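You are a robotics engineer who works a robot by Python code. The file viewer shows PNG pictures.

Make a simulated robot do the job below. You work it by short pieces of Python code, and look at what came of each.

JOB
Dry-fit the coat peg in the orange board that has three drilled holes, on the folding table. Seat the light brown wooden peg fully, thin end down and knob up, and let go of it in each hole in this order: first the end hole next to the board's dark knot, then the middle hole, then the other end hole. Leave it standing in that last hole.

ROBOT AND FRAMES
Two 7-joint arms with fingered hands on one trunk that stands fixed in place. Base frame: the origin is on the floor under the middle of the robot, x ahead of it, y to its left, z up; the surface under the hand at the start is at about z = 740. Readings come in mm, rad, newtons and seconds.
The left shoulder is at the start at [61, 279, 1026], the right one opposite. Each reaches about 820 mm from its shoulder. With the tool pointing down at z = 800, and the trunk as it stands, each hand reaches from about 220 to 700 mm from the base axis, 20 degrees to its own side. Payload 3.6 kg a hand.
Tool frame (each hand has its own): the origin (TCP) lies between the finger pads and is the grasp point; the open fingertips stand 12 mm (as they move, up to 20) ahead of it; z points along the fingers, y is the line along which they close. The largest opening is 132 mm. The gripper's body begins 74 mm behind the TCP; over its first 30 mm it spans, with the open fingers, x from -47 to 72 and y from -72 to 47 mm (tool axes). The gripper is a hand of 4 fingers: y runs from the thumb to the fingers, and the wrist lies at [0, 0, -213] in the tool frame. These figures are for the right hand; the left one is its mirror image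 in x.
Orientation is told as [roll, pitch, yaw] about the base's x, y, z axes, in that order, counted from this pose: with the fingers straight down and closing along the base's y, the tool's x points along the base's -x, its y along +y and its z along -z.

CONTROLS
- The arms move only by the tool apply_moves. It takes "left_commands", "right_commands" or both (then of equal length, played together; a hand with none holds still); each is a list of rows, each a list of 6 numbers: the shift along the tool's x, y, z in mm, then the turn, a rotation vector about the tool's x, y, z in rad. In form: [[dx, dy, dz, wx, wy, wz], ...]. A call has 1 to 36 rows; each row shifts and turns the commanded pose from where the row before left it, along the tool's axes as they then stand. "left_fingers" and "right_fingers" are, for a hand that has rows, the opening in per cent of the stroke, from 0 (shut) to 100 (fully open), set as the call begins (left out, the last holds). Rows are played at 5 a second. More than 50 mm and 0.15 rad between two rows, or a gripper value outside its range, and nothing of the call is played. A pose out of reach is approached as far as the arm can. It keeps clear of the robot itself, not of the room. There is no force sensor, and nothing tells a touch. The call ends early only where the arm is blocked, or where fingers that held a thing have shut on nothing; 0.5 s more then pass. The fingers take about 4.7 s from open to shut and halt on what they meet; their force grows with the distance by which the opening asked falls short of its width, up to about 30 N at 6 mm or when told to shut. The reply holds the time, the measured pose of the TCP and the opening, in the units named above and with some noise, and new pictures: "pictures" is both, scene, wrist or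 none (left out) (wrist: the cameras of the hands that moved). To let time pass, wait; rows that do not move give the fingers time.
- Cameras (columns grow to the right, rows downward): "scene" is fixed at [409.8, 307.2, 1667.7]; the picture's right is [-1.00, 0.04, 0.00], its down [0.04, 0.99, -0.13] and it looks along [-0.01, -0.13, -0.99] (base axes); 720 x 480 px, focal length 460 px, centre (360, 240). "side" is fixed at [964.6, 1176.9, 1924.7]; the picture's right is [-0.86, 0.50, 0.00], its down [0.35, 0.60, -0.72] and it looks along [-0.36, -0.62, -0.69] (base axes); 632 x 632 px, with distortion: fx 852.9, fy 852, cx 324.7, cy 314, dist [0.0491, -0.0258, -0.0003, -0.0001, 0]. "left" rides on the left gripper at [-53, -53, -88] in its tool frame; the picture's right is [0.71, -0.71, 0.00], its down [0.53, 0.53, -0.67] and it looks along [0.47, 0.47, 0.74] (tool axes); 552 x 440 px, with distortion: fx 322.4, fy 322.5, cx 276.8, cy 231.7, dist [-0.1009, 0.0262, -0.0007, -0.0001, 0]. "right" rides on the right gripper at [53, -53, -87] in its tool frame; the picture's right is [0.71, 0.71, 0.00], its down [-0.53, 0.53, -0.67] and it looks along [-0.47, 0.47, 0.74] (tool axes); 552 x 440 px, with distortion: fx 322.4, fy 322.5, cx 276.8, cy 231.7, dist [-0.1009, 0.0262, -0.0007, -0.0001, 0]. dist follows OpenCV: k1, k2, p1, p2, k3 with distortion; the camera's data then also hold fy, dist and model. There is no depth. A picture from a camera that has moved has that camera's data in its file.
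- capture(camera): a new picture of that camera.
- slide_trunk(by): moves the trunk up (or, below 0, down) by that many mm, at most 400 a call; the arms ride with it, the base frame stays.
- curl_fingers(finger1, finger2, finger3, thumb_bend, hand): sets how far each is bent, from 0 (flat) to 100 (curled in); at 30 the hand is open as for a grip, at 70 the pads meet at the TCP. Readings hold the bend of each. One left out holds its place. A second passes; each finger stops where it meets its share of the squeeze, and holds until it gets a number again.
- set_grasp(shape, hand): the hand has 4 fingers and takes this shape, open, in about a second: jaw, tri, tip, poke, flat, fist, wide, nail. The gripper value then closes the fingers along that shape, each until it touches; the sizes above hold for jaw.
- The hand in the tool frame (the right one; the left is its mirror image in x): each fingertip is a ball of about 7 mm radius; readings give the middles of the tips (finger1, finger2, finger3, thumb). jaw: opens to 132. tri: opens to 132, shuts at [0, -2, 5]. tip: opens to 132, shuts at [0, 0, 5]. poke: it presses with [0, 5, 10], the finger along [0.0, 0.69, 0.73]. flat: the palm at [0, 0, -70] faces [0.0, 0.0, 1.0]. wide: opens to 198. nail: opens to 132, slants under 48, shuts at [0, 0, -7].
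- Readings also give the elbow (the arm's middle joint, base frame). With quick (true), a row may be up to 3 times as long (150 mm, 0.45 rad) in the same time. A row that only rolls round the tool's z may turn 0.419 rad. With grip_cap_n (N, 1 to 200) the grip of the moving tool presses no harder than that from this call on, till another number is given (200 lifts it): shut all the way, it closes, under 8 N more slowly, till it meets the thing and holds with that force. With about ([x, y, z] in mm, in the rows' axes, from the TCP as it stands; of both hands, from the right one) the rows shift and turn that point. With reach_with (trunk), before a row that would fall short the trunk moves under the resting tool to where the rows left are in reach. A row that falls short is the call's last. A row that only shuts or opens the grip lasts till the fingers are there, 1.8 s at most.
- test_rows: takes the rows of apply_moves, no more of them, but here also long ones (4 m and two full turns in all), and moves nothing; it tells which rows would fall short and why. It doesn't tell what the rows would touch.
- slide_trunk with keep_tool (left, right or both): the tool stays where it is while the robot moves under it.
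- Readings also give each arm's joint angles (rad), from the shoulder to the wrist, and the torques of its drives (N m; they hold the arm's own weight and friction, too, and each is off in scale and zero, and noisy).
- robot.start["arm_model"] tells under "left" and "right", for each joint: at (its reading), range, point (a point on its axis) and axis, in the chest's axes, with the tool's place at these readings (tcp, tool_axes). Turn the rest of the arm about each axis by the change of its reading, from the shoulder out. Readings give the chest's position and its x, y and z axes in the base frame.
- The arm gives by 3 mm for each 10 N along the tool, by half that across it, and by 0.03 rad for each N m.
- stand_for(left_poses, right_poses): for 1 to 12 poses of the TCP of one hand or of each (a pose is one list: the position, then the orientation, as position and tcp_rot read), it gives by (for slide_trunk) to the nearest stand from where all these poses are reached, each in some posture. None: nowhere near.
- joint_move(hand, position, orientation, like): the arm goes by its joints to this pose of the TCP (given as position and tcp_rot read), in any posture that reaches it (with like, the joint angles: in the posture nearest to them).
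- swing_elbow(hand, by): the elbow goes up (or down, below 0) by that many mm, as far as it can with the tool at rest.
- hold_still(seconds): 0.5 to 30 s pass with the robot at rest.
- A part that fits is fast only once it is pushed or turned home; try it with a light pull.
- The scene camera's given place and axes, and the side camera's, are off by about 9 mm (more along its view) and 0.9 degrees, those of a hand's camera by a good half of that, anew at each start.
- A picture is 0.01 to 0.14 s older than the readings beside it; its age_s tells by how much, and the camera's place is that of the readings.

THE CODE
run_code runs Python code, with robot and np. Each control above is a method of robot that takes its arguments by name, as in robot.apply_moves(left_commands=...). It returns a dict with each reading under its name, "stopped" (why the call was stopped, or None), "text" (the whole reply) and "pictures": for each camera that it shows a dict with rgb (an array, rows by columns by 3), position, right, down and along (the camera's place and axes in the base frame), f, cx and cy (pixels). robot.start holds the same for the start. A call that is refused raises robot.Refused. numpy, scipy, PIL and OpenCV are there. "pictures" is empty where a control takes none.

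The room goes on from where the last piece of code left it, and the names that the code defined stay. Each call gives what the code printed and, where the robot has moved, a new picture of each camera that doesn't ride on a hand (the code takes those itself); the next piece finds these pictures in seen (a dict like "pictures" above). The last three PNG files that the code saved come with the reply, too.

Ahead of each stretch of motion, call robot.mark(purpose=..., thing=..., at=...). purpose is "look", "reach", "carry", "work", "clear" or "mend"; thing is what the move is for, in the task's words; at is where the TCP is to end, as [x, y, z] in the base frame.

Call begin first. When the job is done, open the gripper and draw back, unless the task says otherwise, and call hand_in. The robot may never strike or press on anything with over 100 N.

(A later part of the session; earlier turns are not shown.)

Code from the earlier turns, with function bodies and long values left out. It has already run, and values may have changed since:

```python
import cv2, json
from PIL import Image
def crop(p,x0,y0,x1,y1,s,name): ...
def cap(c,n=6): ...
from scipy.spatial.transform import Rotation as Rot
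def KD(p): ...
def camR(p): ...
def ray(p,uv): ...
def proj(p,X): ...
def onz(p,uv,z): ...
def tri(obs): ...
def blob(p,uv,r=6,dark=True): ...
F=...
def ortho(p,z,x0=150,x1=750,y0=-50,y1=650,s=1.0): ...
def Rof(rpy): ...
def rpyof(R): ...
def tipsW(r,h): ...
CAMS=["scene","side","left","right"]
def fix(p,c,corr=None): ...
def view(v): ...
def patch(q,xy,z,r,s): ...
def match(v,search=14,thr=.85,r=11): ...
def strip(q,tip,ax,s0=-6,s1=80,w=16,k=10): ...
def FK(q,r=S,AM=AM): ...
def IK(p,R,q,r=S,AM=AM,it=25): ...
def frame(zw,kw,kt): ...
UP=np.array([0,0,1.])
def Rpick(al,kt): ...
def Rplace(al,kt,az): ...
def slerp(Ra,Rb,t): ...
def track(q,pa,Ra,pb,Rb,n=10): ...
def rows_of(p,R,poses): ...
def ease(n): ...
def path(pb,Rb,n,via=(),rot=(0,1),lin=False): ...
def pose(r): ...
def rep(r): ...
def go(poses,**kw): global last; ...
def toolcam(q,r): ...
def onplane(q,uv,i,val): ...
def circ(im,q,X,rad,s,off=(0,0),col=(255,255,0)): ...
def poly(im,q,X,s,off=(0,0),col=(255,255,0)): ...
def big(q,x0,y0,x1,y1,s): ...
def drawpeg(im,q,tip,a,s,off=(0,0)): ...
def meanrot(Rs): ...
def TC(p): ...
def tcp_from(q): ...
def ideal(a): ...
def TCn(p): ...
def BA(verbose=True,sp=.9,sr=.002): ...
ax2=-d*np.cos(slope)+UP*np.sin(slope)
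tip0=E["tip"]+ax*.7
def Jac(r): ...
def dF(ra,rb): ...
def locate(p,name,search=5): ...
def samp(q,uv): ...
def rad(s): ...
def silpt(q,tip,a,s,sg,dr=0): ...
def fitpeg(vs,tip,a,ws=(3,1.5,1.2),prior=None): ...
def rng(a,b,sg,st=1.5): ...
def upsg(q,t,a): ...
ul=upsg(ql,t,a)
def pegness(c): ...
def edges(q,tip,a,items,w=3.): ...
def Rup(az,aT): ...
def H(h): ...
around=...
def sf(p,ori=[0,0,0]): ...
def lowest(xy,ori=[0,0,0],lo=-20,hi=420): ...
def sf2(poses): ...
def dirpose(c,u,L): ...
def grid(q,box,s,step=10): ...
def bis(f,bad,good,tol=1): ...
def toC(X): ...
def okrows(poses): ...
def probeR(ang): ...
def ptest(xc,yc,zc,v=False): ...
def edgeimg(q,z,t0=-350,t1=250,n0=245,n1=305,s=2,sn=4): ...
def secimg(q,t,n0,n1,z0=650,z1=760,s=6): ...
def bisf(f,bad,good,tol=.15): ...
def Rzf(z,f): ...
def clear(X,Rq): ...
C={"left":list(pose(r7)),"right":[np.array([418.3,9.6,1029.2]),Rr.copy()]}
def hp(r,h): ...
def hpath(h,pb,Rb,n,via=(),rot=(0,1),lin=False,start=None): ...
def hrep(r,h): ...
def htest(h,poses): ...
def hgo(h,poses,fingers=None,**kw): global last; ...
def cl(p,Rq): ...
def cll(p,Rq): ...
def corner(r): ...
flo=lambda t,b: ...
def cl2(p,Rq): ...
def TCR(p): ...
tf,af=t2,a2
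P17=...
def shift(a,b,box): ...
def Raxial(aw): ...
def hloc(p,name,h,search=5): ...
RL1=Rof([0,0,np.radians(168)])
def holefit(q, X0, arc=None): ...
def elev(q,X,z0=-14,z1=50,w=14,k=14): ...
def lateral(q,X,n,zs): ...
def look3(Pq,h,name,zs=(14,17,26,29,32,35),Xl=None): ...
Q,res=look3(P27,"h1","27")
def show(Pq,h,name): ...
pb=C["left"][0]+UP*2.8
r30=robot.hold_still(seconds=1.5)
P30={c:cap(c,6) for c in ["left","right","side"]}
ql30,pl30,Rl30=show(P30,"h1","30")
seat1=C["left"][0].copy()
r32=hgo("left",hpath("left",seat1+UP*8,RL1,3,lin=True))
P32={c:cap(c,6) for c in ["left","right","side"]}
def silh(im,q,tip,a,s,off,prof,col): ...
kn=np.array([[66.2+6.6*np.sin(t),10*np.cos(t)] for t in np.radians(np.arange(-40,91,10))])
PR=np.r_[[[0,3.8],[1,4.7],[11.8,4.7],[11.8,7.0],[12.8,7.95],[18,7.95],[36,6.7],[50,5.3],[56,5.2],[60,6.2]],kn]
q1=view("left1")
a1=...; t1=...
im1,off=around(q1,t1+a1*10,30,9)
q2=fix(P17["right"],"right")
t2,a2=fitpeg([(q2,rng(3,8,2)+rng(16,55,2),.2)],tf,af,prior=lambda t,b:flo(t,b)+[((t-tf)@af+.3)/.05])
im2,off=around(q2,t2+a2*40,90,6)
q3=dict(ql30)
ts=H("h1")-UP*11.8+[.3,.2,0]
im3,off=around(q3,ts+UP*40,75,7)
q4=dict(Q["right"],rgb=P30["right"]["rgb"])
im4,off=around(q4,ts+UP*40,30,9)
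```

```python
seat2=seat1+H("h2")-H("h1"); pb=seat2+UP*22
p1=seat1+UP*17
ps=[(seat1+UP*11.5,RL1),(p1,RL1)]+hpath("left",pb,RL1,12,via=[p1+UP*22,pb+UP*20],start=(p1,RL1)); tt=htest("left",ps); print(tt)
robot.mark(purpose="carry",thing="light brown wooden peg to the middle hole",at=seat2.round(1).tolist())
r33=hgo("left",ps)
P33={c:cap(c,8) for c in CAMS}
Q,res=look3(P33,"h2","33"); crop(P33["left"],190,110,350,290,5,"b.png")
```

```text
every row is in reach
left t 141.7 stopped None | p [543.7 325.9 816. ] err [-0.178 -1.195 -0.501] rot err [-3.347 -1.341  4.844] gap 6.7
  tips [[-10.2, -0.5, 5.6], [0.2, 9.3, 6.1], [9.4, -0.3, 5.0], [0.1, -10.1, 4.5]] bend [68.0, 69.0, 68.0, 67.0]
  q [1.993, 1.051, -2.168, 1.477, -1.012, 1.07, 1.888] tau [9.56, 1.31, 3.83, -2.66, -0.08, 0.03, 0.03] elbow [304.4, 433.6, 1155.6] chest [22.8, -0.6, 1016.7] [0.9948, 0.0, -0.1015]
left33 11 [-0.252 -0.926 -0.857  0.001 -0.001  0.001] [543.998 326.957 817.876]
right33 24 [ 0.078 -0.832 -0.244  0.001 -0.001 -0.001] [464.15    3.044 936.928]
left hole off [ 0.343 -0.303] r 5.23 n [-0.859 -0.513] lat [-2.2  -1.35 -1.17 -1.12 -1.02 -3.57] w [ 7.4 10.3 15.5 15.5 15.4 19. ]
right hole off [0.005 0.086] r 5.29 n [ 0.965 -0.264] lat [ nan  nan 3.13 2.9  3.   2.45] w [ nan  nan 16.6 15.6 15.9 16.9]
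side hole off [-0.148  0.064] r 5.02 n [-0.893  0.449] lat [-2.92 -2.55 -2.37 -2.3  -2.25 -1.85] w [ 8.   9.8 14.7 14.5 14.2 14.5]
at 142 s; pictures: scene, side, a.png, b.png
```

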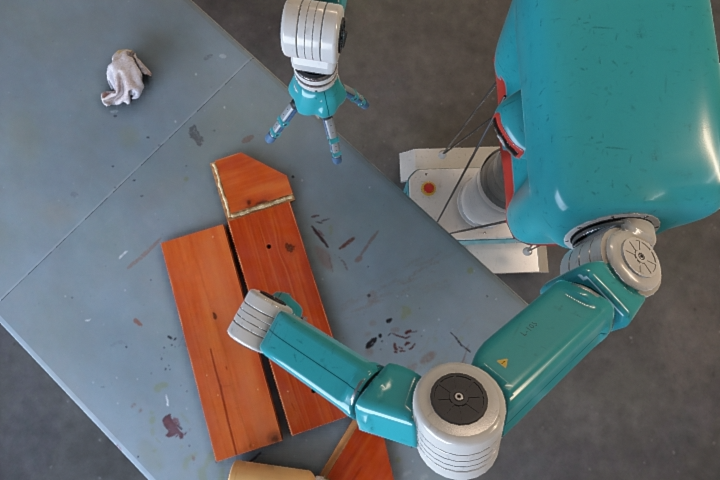

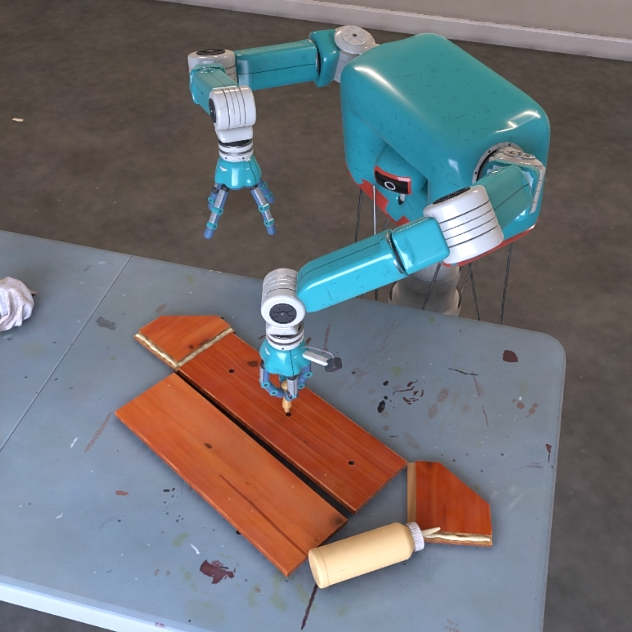

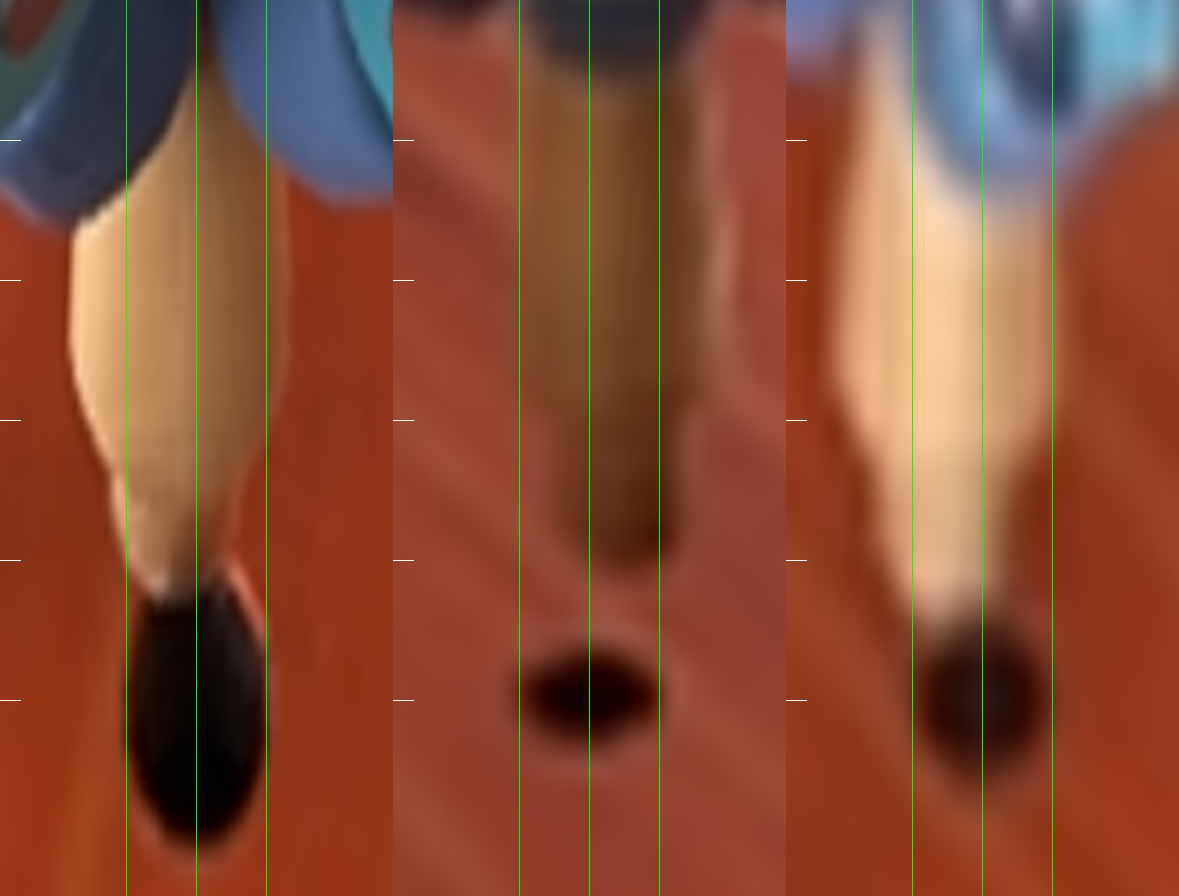

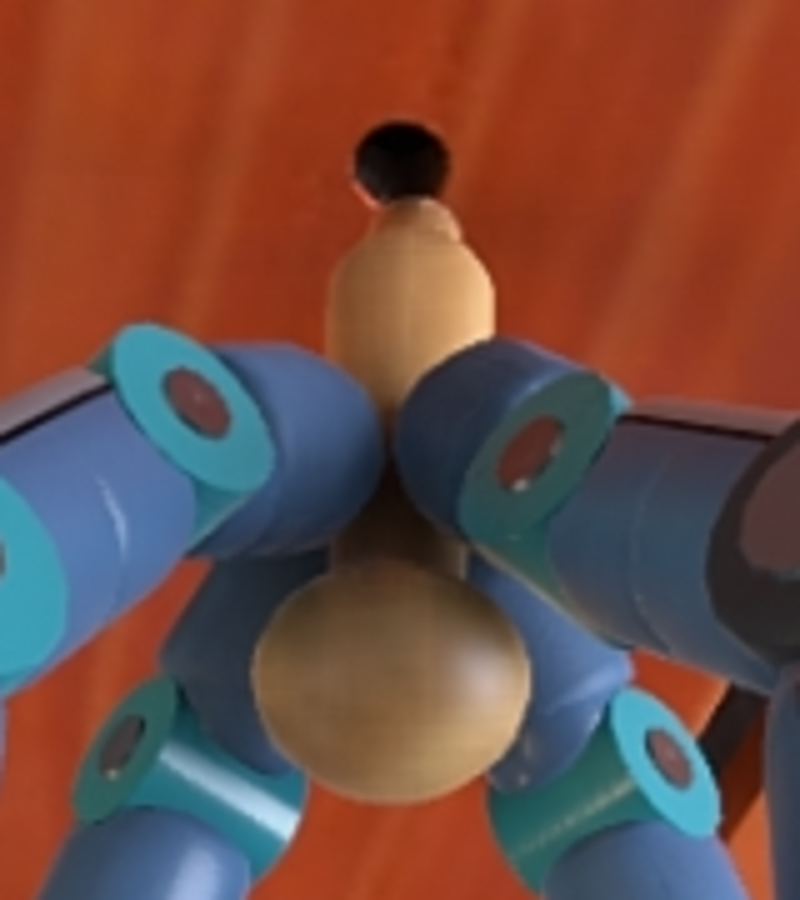

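```python
def correct(off,tilt,dz,n=4):
    p,R=C["left"]; tipw=p+R@np.array([0,0,55.]); a=np.array([-tilt[0],-tilt[1],1.]); a/=np.linalg.norm(a)
    dR=Rot.from_rotvec(np.cross(a,UP)).as_matrix(); pb=tipw+np.array([-off[0],-off[1],dz])+dR@(p-tipw)
    return hpath("left",pb,dR@R,n,via=[pb-UP*dz*.55],rot=(0,.75))
robot.mark(purpose="work",thing="seat the peg in the middle hole",at=seat2.round(1).tolist())
r34=hgo("left",correct((2.45,-1.1),(.033,-.008),-7.5))
P34={c:cap(c,8) for c in ["left","right","side"]}
def look4(Pq,h,name,zs):
    ql=hloc(Pq["left"],"left"+name,"left")[0]; X,r_=holefit(ql,H(h),80); print("left hole",(X-H(h))[:2],r_); ql["position"]=ql["position"]-np.r_[HO,0]; ims=[]
    for c,q in(("left",ql),("right",dict(Q["right"],rgb=Pq["right"]["rgb"])),("side",dict(Q["side"],rgb=Pq["side"]["rgb"]))):
        im,n=elev(q,H(h)); la=lateral(q,H(h),n,zs); print(c,"n",n[:2],"lat",la[:,1].round(2),"w",la[:,2].round(1))
        for x in(-5,0,5): cv2.line(im,(196+14*x,0),(196+14*x,im.shape[0]),(0,255,0),1)
        for z in range(0,50,10): cv2.line(im,(0,(50-z)*14),(20,(50-z)*14),(255,255,255),1)
        ims.append(im)
    Image.fromarray(np.hstack(ims)).save("a.png"); crop(Pq["left"],190,110,350,290,5,"b.png")
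HO=[.343,-.303]; look4(P34,"h2","34",(6,9,18,21,24,27))
```

```text
left t 142.7 stopped None | p [542.6 327.8 809.5] err [-0.641  0.045  0.531] rot err [3.042 4.546 1.756] gap 6.7
  tips [[-10.2, -0.5, 5.6], [0.2, 9.3, 6.1], [9.4, -0.3, 5.0], [0.1, -10.1, 4.5]] bend [68.0, 69.0, 68.0, 67.0]
  q [1.969, 1.025, -2.164, 1.438, -0.993, 1.101, 1.868] tau [9.71, 2.06, 3.93, -2.53, -0.12, 0.02, 0.02] elbow [312.6, 429.0, 1152.1] chest [23.0, -0.5, 1016.7] [0.9948, 0.0, -0.1017]
left34 11 [-0.478 -0.046 -0.917 -0.    -0.001  0.   ] [542.855 328.191 809.949]
left hole [ 0.377 -0.933] 5.886065131855257
left n [-0.872 -0.489] lat [ 0.1   0.28  0.3   0.18 -4.55 -0.4 ] w [12.8 14.9 15.9 16.  18.6 27.2]
right n [ 0.965 -0.264] lat [ nan  nan 0.7  0.53 0.48 0.13] w [ nan  nan 15.2 16.2 17.3 16.1]
side n [-0.893  0.449] lat [0.48 0.55 0.5  0.48 0.45 0.68] w [ 7.9  9.6 15.2 15.1 14.5 14.6]
at 143 s; pictures: scene, side, a.png, b.png
```

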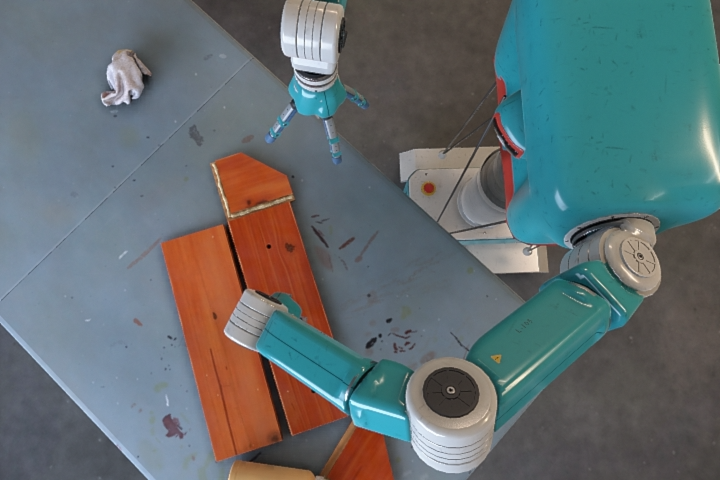

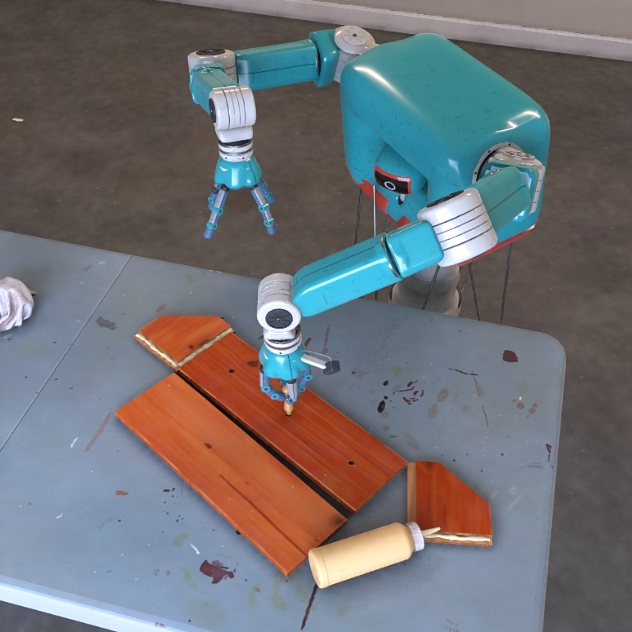

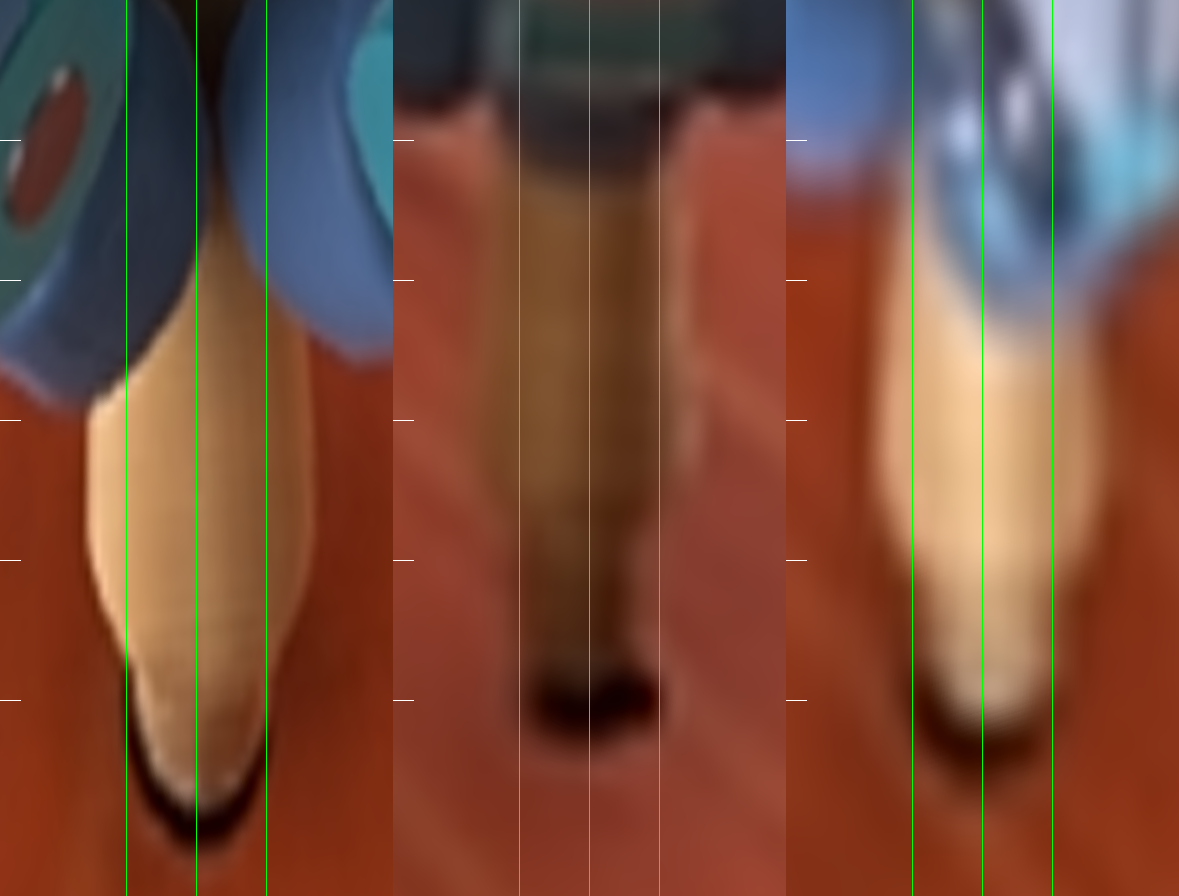

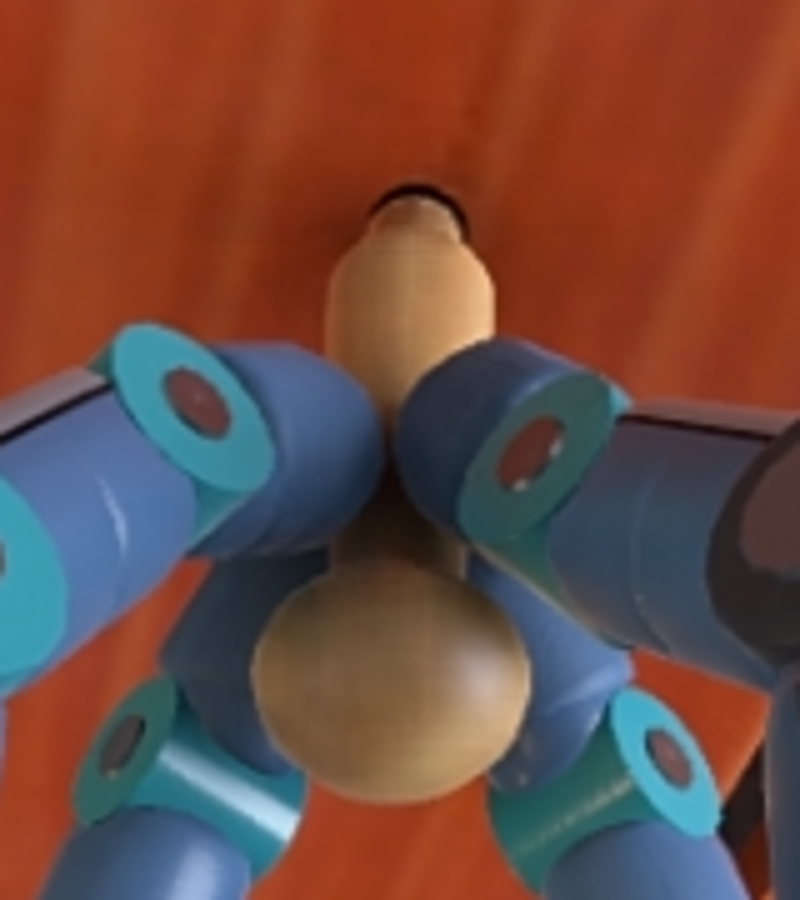

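```python
pb=C["left"][0]+[.35,-.15,-18]; RL2=C["left"][1]
r35=hgo("left",hpath("left",pb,RL2,7,via=[pb+UP*15])); print(dF(r34,r35)[0])
P35={c:cap(c,6) for c in ["left","right","side"]}
_=show(P35,"h2","35")
```

```text
left t 144.6 stopped None | p [545.  324.6 802.5] err [ 1.409 -3.005 11.531] rot err [-1.398 -6.78   1.829] gap 7.3
  tips [[-8.8, 0.4, 5.5], [0.2, 9.0, 5.3], [11.0, -0.4, 4.8], [0.1, -10.1, 4.5]] bend [69.0, 69.0, 68.0, 67.0]
  q [1.95, 1.012, -2.159, 1.426, -1.0, 1.08, 1.869] tau [3.59, 1.65, -1.28, -0.28, -0.63, 0.14, 0.02] elbow [314.5, 428.6, 1144.7] chest [20.8, -1.3, 1017.0] [0.995, 0.0001, -0.0999]
[ 2.527 -3.452 11.788]
left35 11 [ 0.166 -1.087  0.392  0.001 -0.    -0.   ] [545.498 324.813 802.862]
at 145 s; pictures: scene, side, a.png, b.png
```

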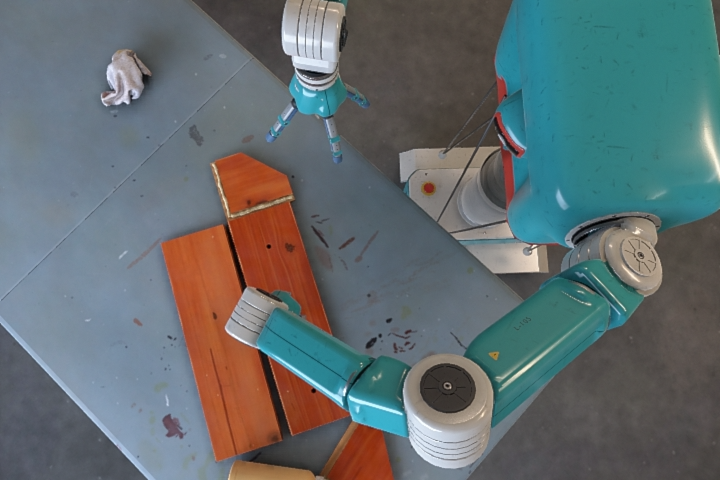

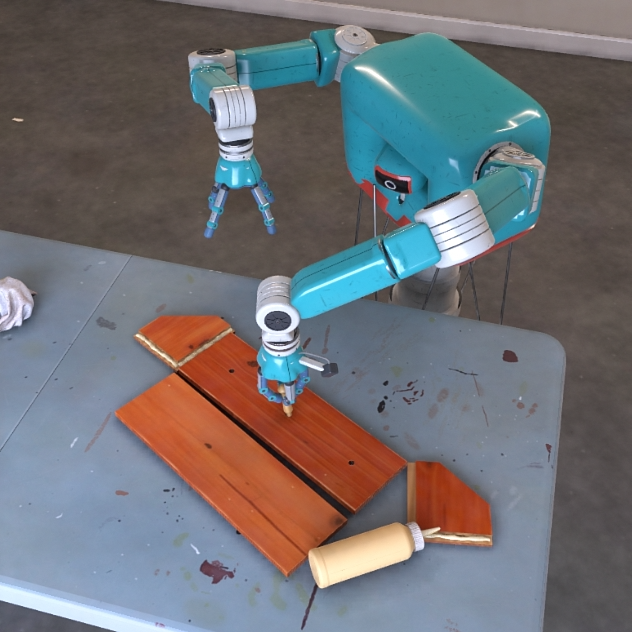

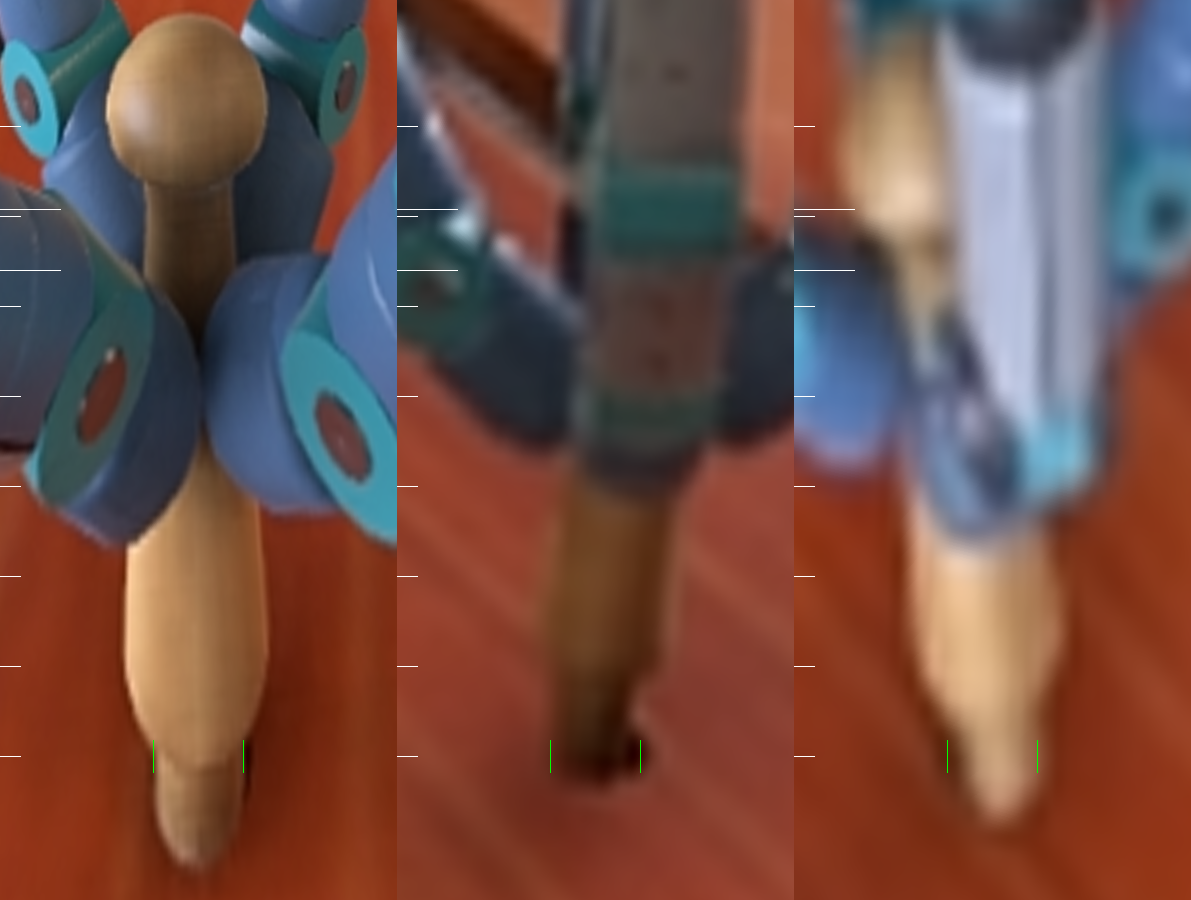

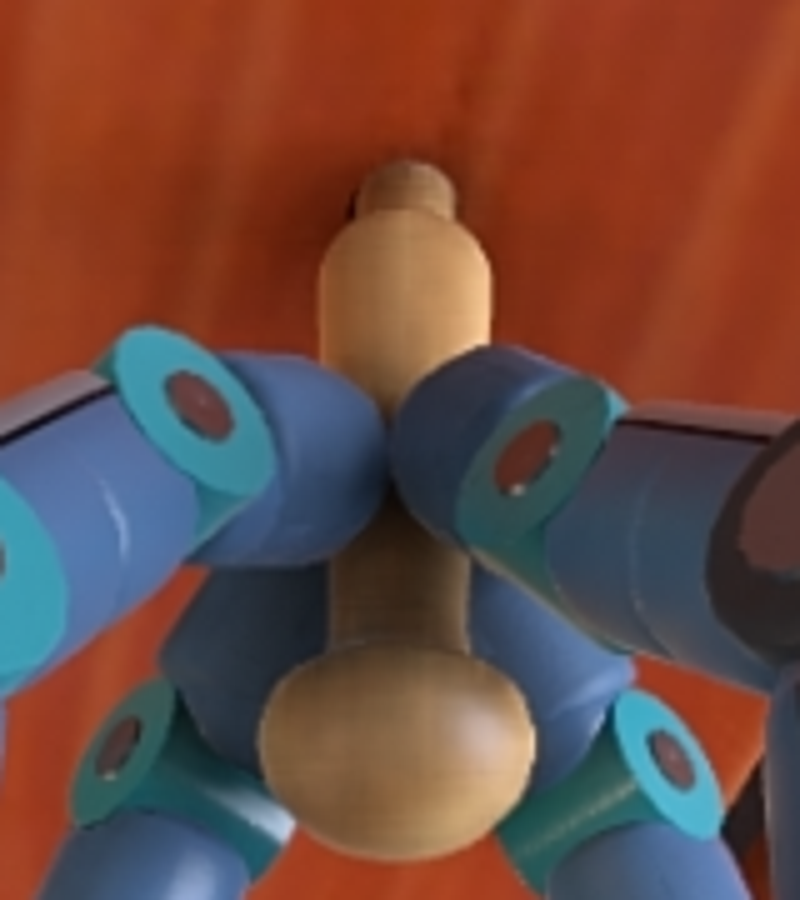

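```python
pb=C["left"][0]+UP*14.5
robot.mark(purpose="mend",thing="peg caught on the rim of the middle hole",at=pb.round(1).tolist())
r36=hgo("left",hpath("left",pb,RL2,5))
P36={c:cap(c,8) for c in ["left","right","side","scene"]}
look4(P36,"h2","36",(6,9,18,21,24,27))
Image.open("a.png").save("c.png"); ql36,pl36,Rl36=show(P36,"h2","36")
print([blob(P36["scene"],F[h]["scene"])-F[h]["scene"] for h in("h1","h3")],[blob(P36["side"],F[h]["side"])-F[h]["side"] for h in("h1","h3")])
```

```text
left t 145.8 stopped None | p [544.3 327.8 807.1] err [0.709 0.195 1.631] rot err [1.649 2.797 2.794] gap 7.1
  tips [[-8.6, -0.2, 6.0], [0.3, 8.9, 6.0], [11.0, -0.4, 4.8], [0.1, -10.1, 4.5]] bend [68.0, 69.0, 68.0, 67.0]
  q [1.96, 1.019, -2.159, 1.433, -0.997, 1.098, 1.869] tau [9.85, 2.61, 4.07, -2.84, -0.09, 0.1, 0.04] elbow [311.5, 431.6, 1144.0] chest [22.6, 0.8, 1016.7] [0.9948, 0.0, -0.1016]
left36 11 [ 1.    -0.699  0.665  0.001  0.001  0.001] [544.138 327.892 805.204]
left hole [0.144 2.068] 6.305280178817297
left n [-0.879 -0.477] lat [-0.82 -0.75 -3.1  -5.12 -0.4   0.  ] w [15.4 16.  19.7 17.8 27.2 26.4]
right n [ 0.965 -0.264] lat [  nan   nan -0.1   0.3   1.05  1.05] w [ nan  nan 16.9 17.  17.7 16.4]
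side n [-0.893  0.449] lat [0.2  0.58 0.28 0.25 0.55 1.95] w [11.1 13.9 14.9 14.7 15.1 17.9]
left36 11 [ 1.    -0.699  0.665  0.001  0.001  0.001] [544.138 327.892 805.204]
[array([-0.005,  0.009]), array([ 1.191, -1.574])] [array([0.092, 0.011]), array([ 0.052, -0.035])]
at 146 s; pictures: scene, side, c.png, a.png, b.png
```

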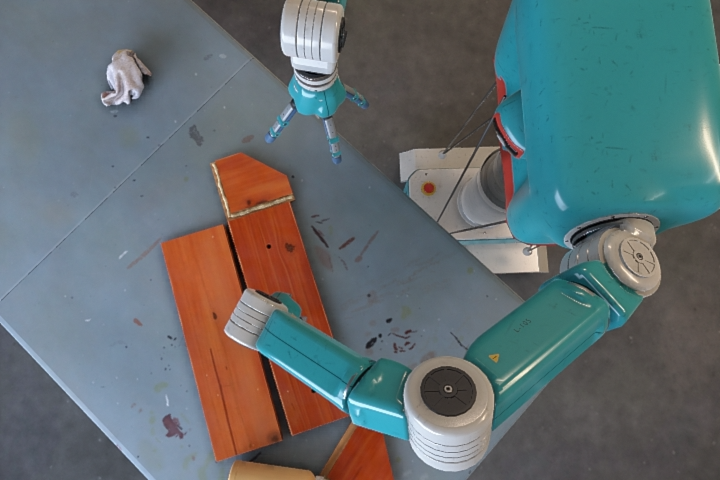

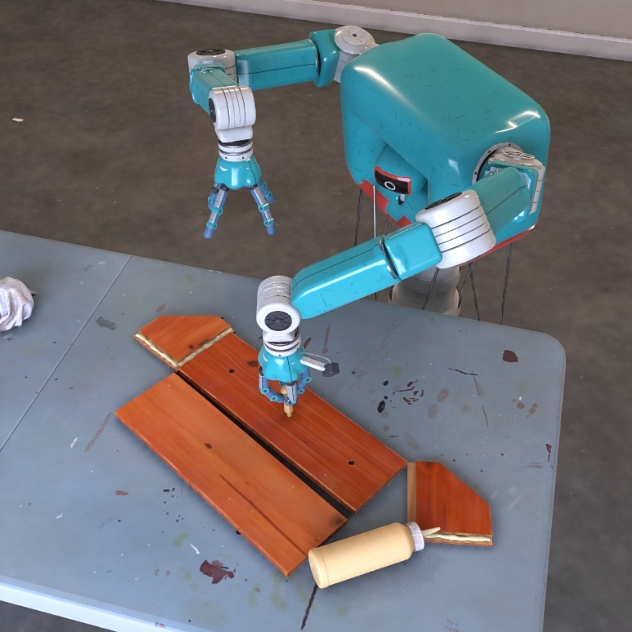

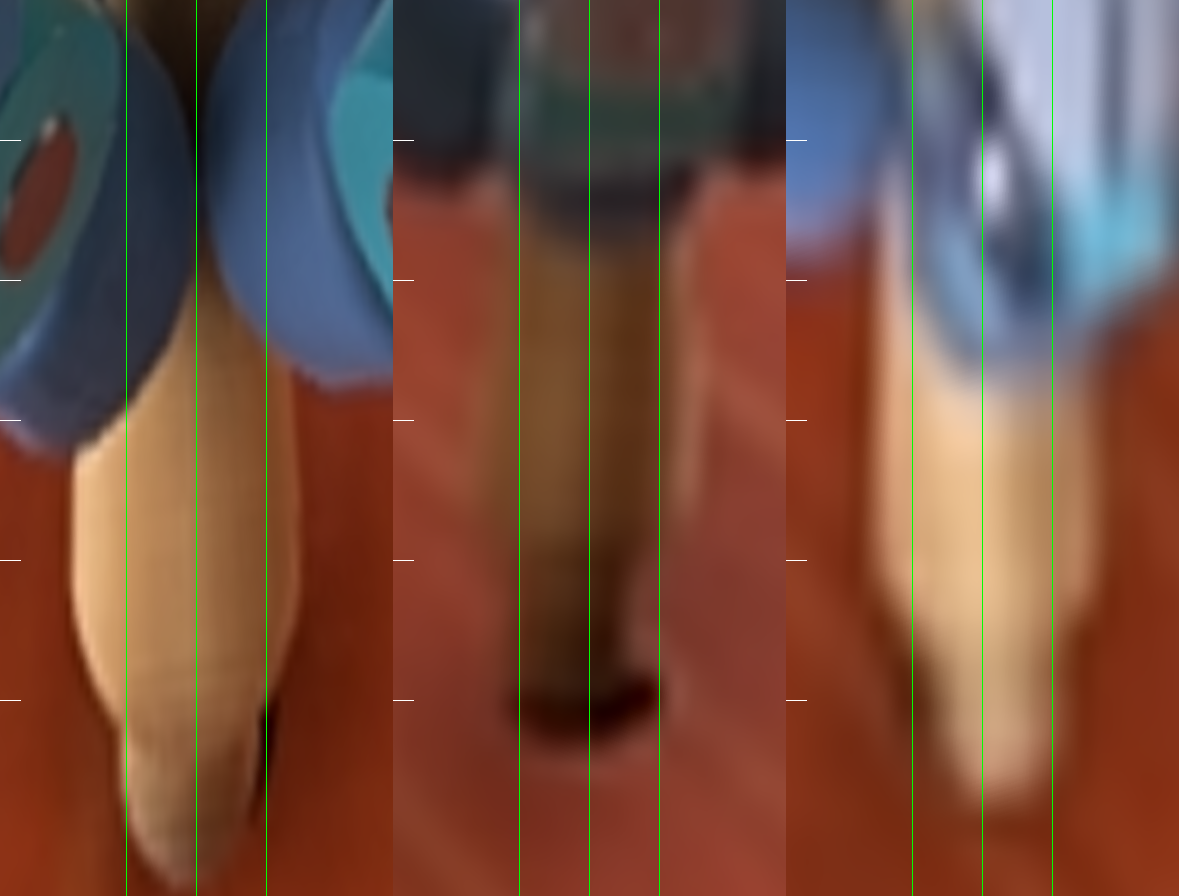

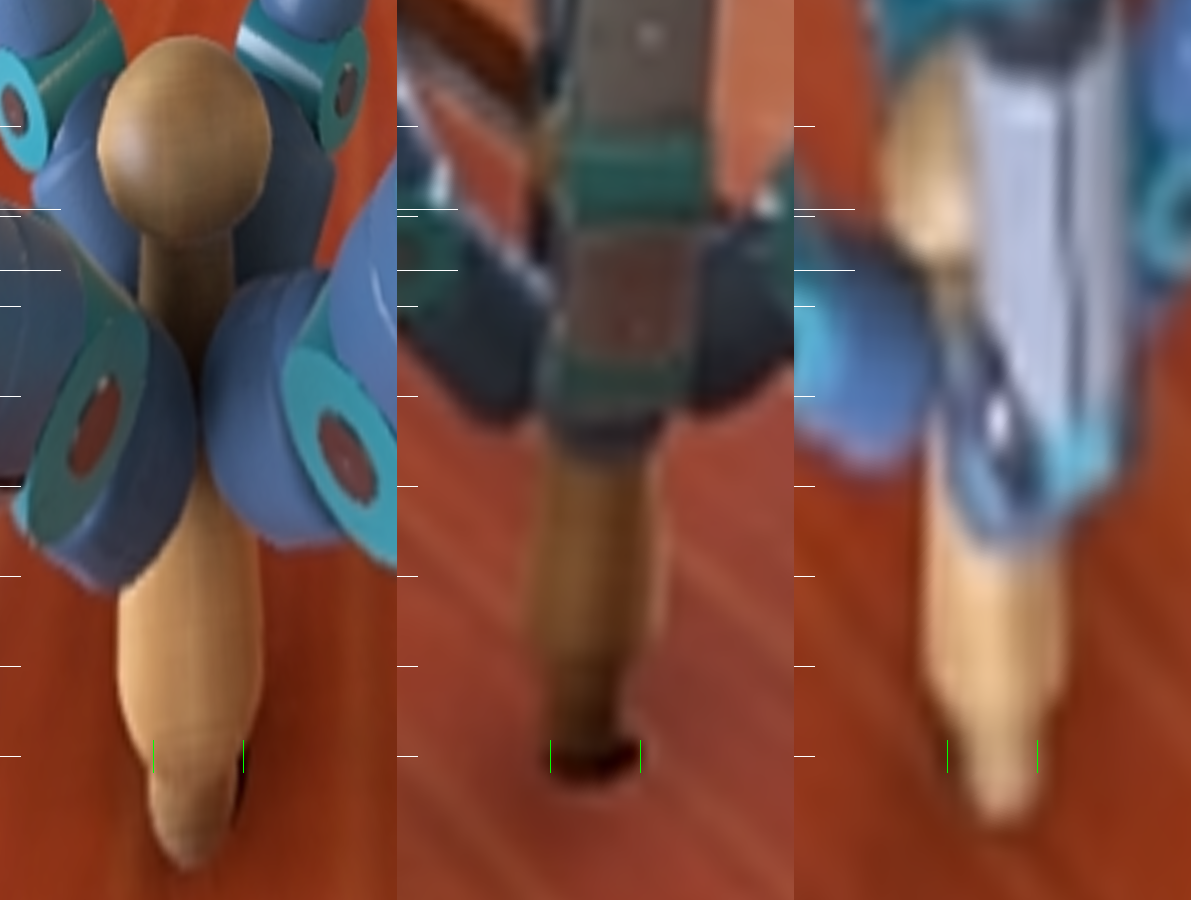

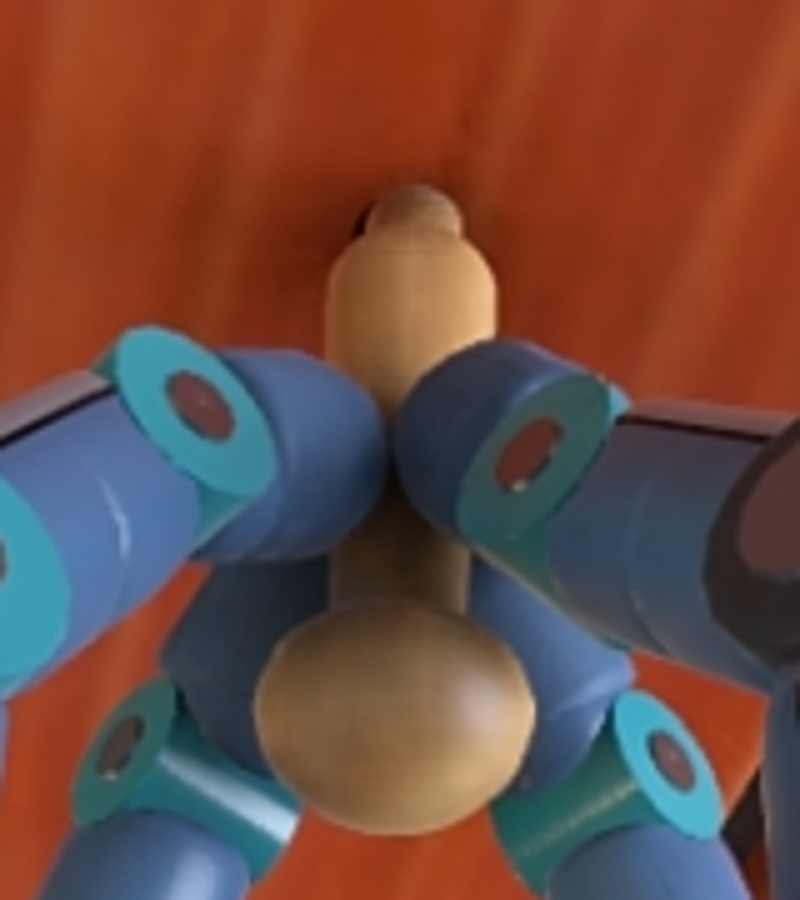

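```python
r37=hgo("left",correct((-.45,2.7),(-.02,.022),1.2,3))
P37={c:cap(c,8) for c in ["left","right","side"]}
look4(P37,"h2","37",(4,7,15,18,21))
```

```text
left t 146.6 stopped None | p [542.5 326.6 807.6] err [-0.442  0.485  0.909] rot err [ 1.402 -0.084  3.196] gap 6.8
  tips [[-8.6, -0.2, 6.0], [0.3, 8.9, 6.0], [11.0, -0.4, 4.8], [0.1, -10.1, 4.5]] bend [68.0, 68.0, 68.0, 67.0]
  q [1.963, 1.044, -2.155, 1.459, -1.004, 1.066, 1.873] tau [9.23, 2.18, 4.31, -2.59, 0.01, 0.01, -0.05] elbow [308.9, 436.3, 1148.6] chest [22.5, 1.0, 1016.8] [0.9948, 0.0, -0.1015]
left37 7 [-1.152 -0.81  -1.424  0.004  0.    -0.001] [543.488 328.234 807.435]
left hole [1.39  2.034] 6.449481326311442
left n [-0.869 -0.495] lat [-1.35 -1.32 -1.05 -1.07 -3.25] w [13.5 15.3 16.2 16.  19.8]
right n [ 0.965 -0.264] lat [  nan   nan -4.15  0.33  1.88] w [ nan  nan  9.2 16.5 18.7]
side n [-0.893  0.449] lat [ 0.3  -0.07  0.13  0.15 -0.05] w [ 7.9 10.  15.  14.9 14.5]
at 147 s; pictures: scene, side, a.png, b.png
```

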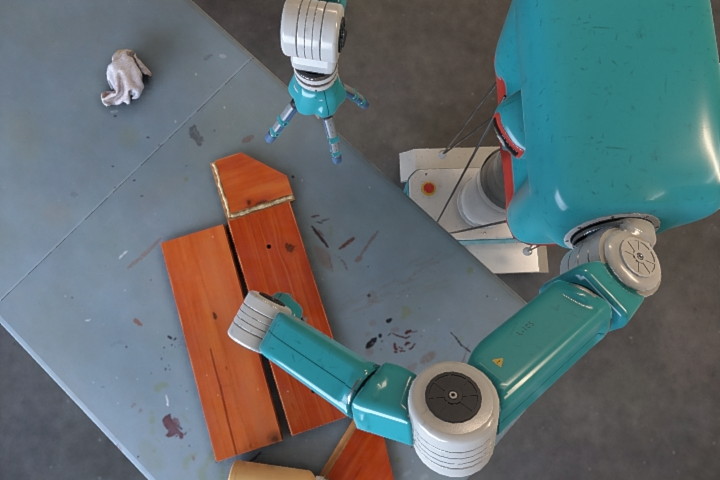

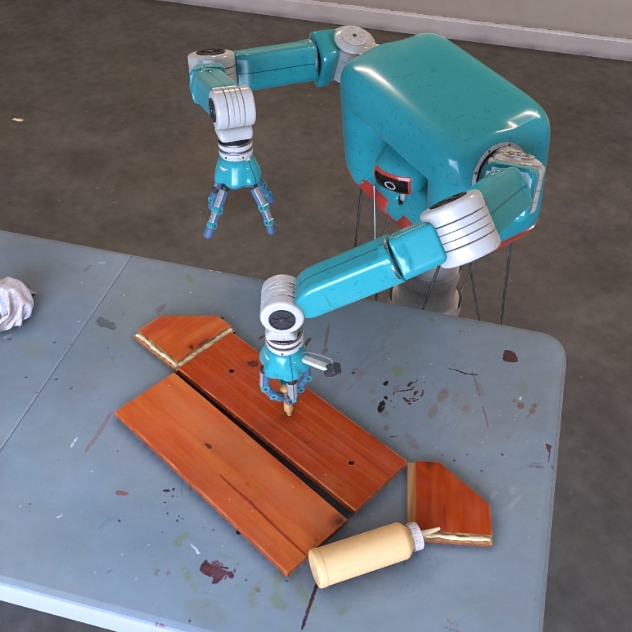

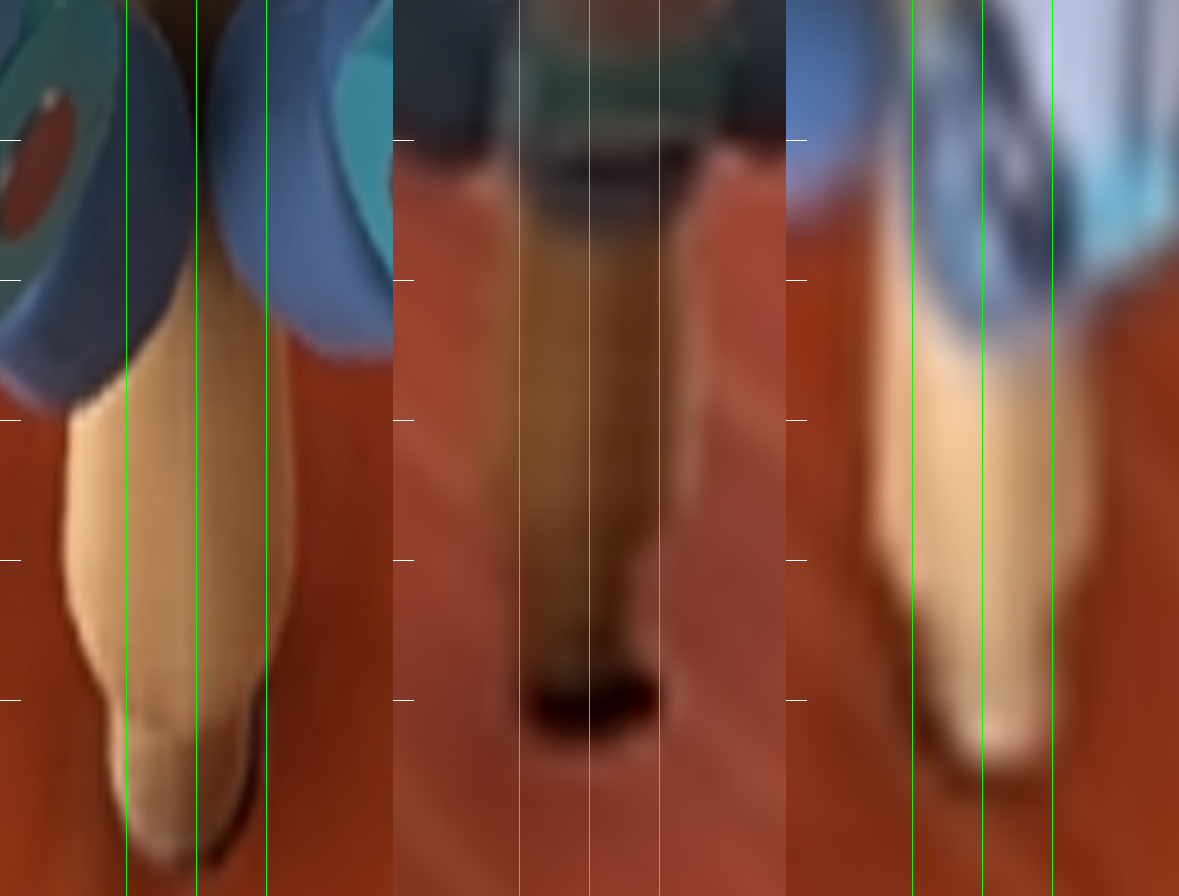

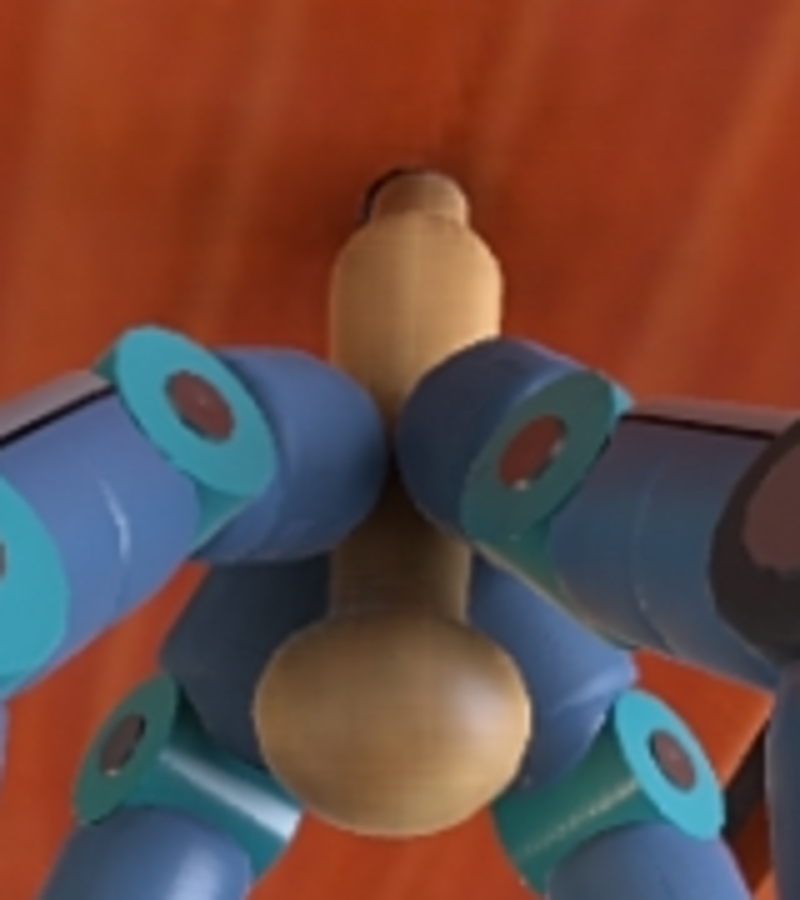

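```python
def boardloc(p,name,ref):
    # refine the left camera on the board's and table's texture against a reference view
    q=hloc(p,name,"left")[0]; return q
ql37,pl37,Rl37=show(P37,"h2","37")
ims=[]
for Pq in (P34,P36,P37):
    im,n=elev(dict(Q["side"],rgb=Pq["side"]["rgb"]),H("h2"),-16,84,22,9)
    for x in(-10,-5,0,5): cv2.line(im,(198+9*x,0),(198+9*x,900),(0,255,0),1)
    ims.append(im)
Image.fromarray(np.hstack(ims)).save("c.png")
```

```text
left37 7 [-1.152 -0.81  -1.424  0.004  0.    -0.001] [543.488 328.234 807.435]
at 147 s; pictures: a.png, b.png, c.png
```

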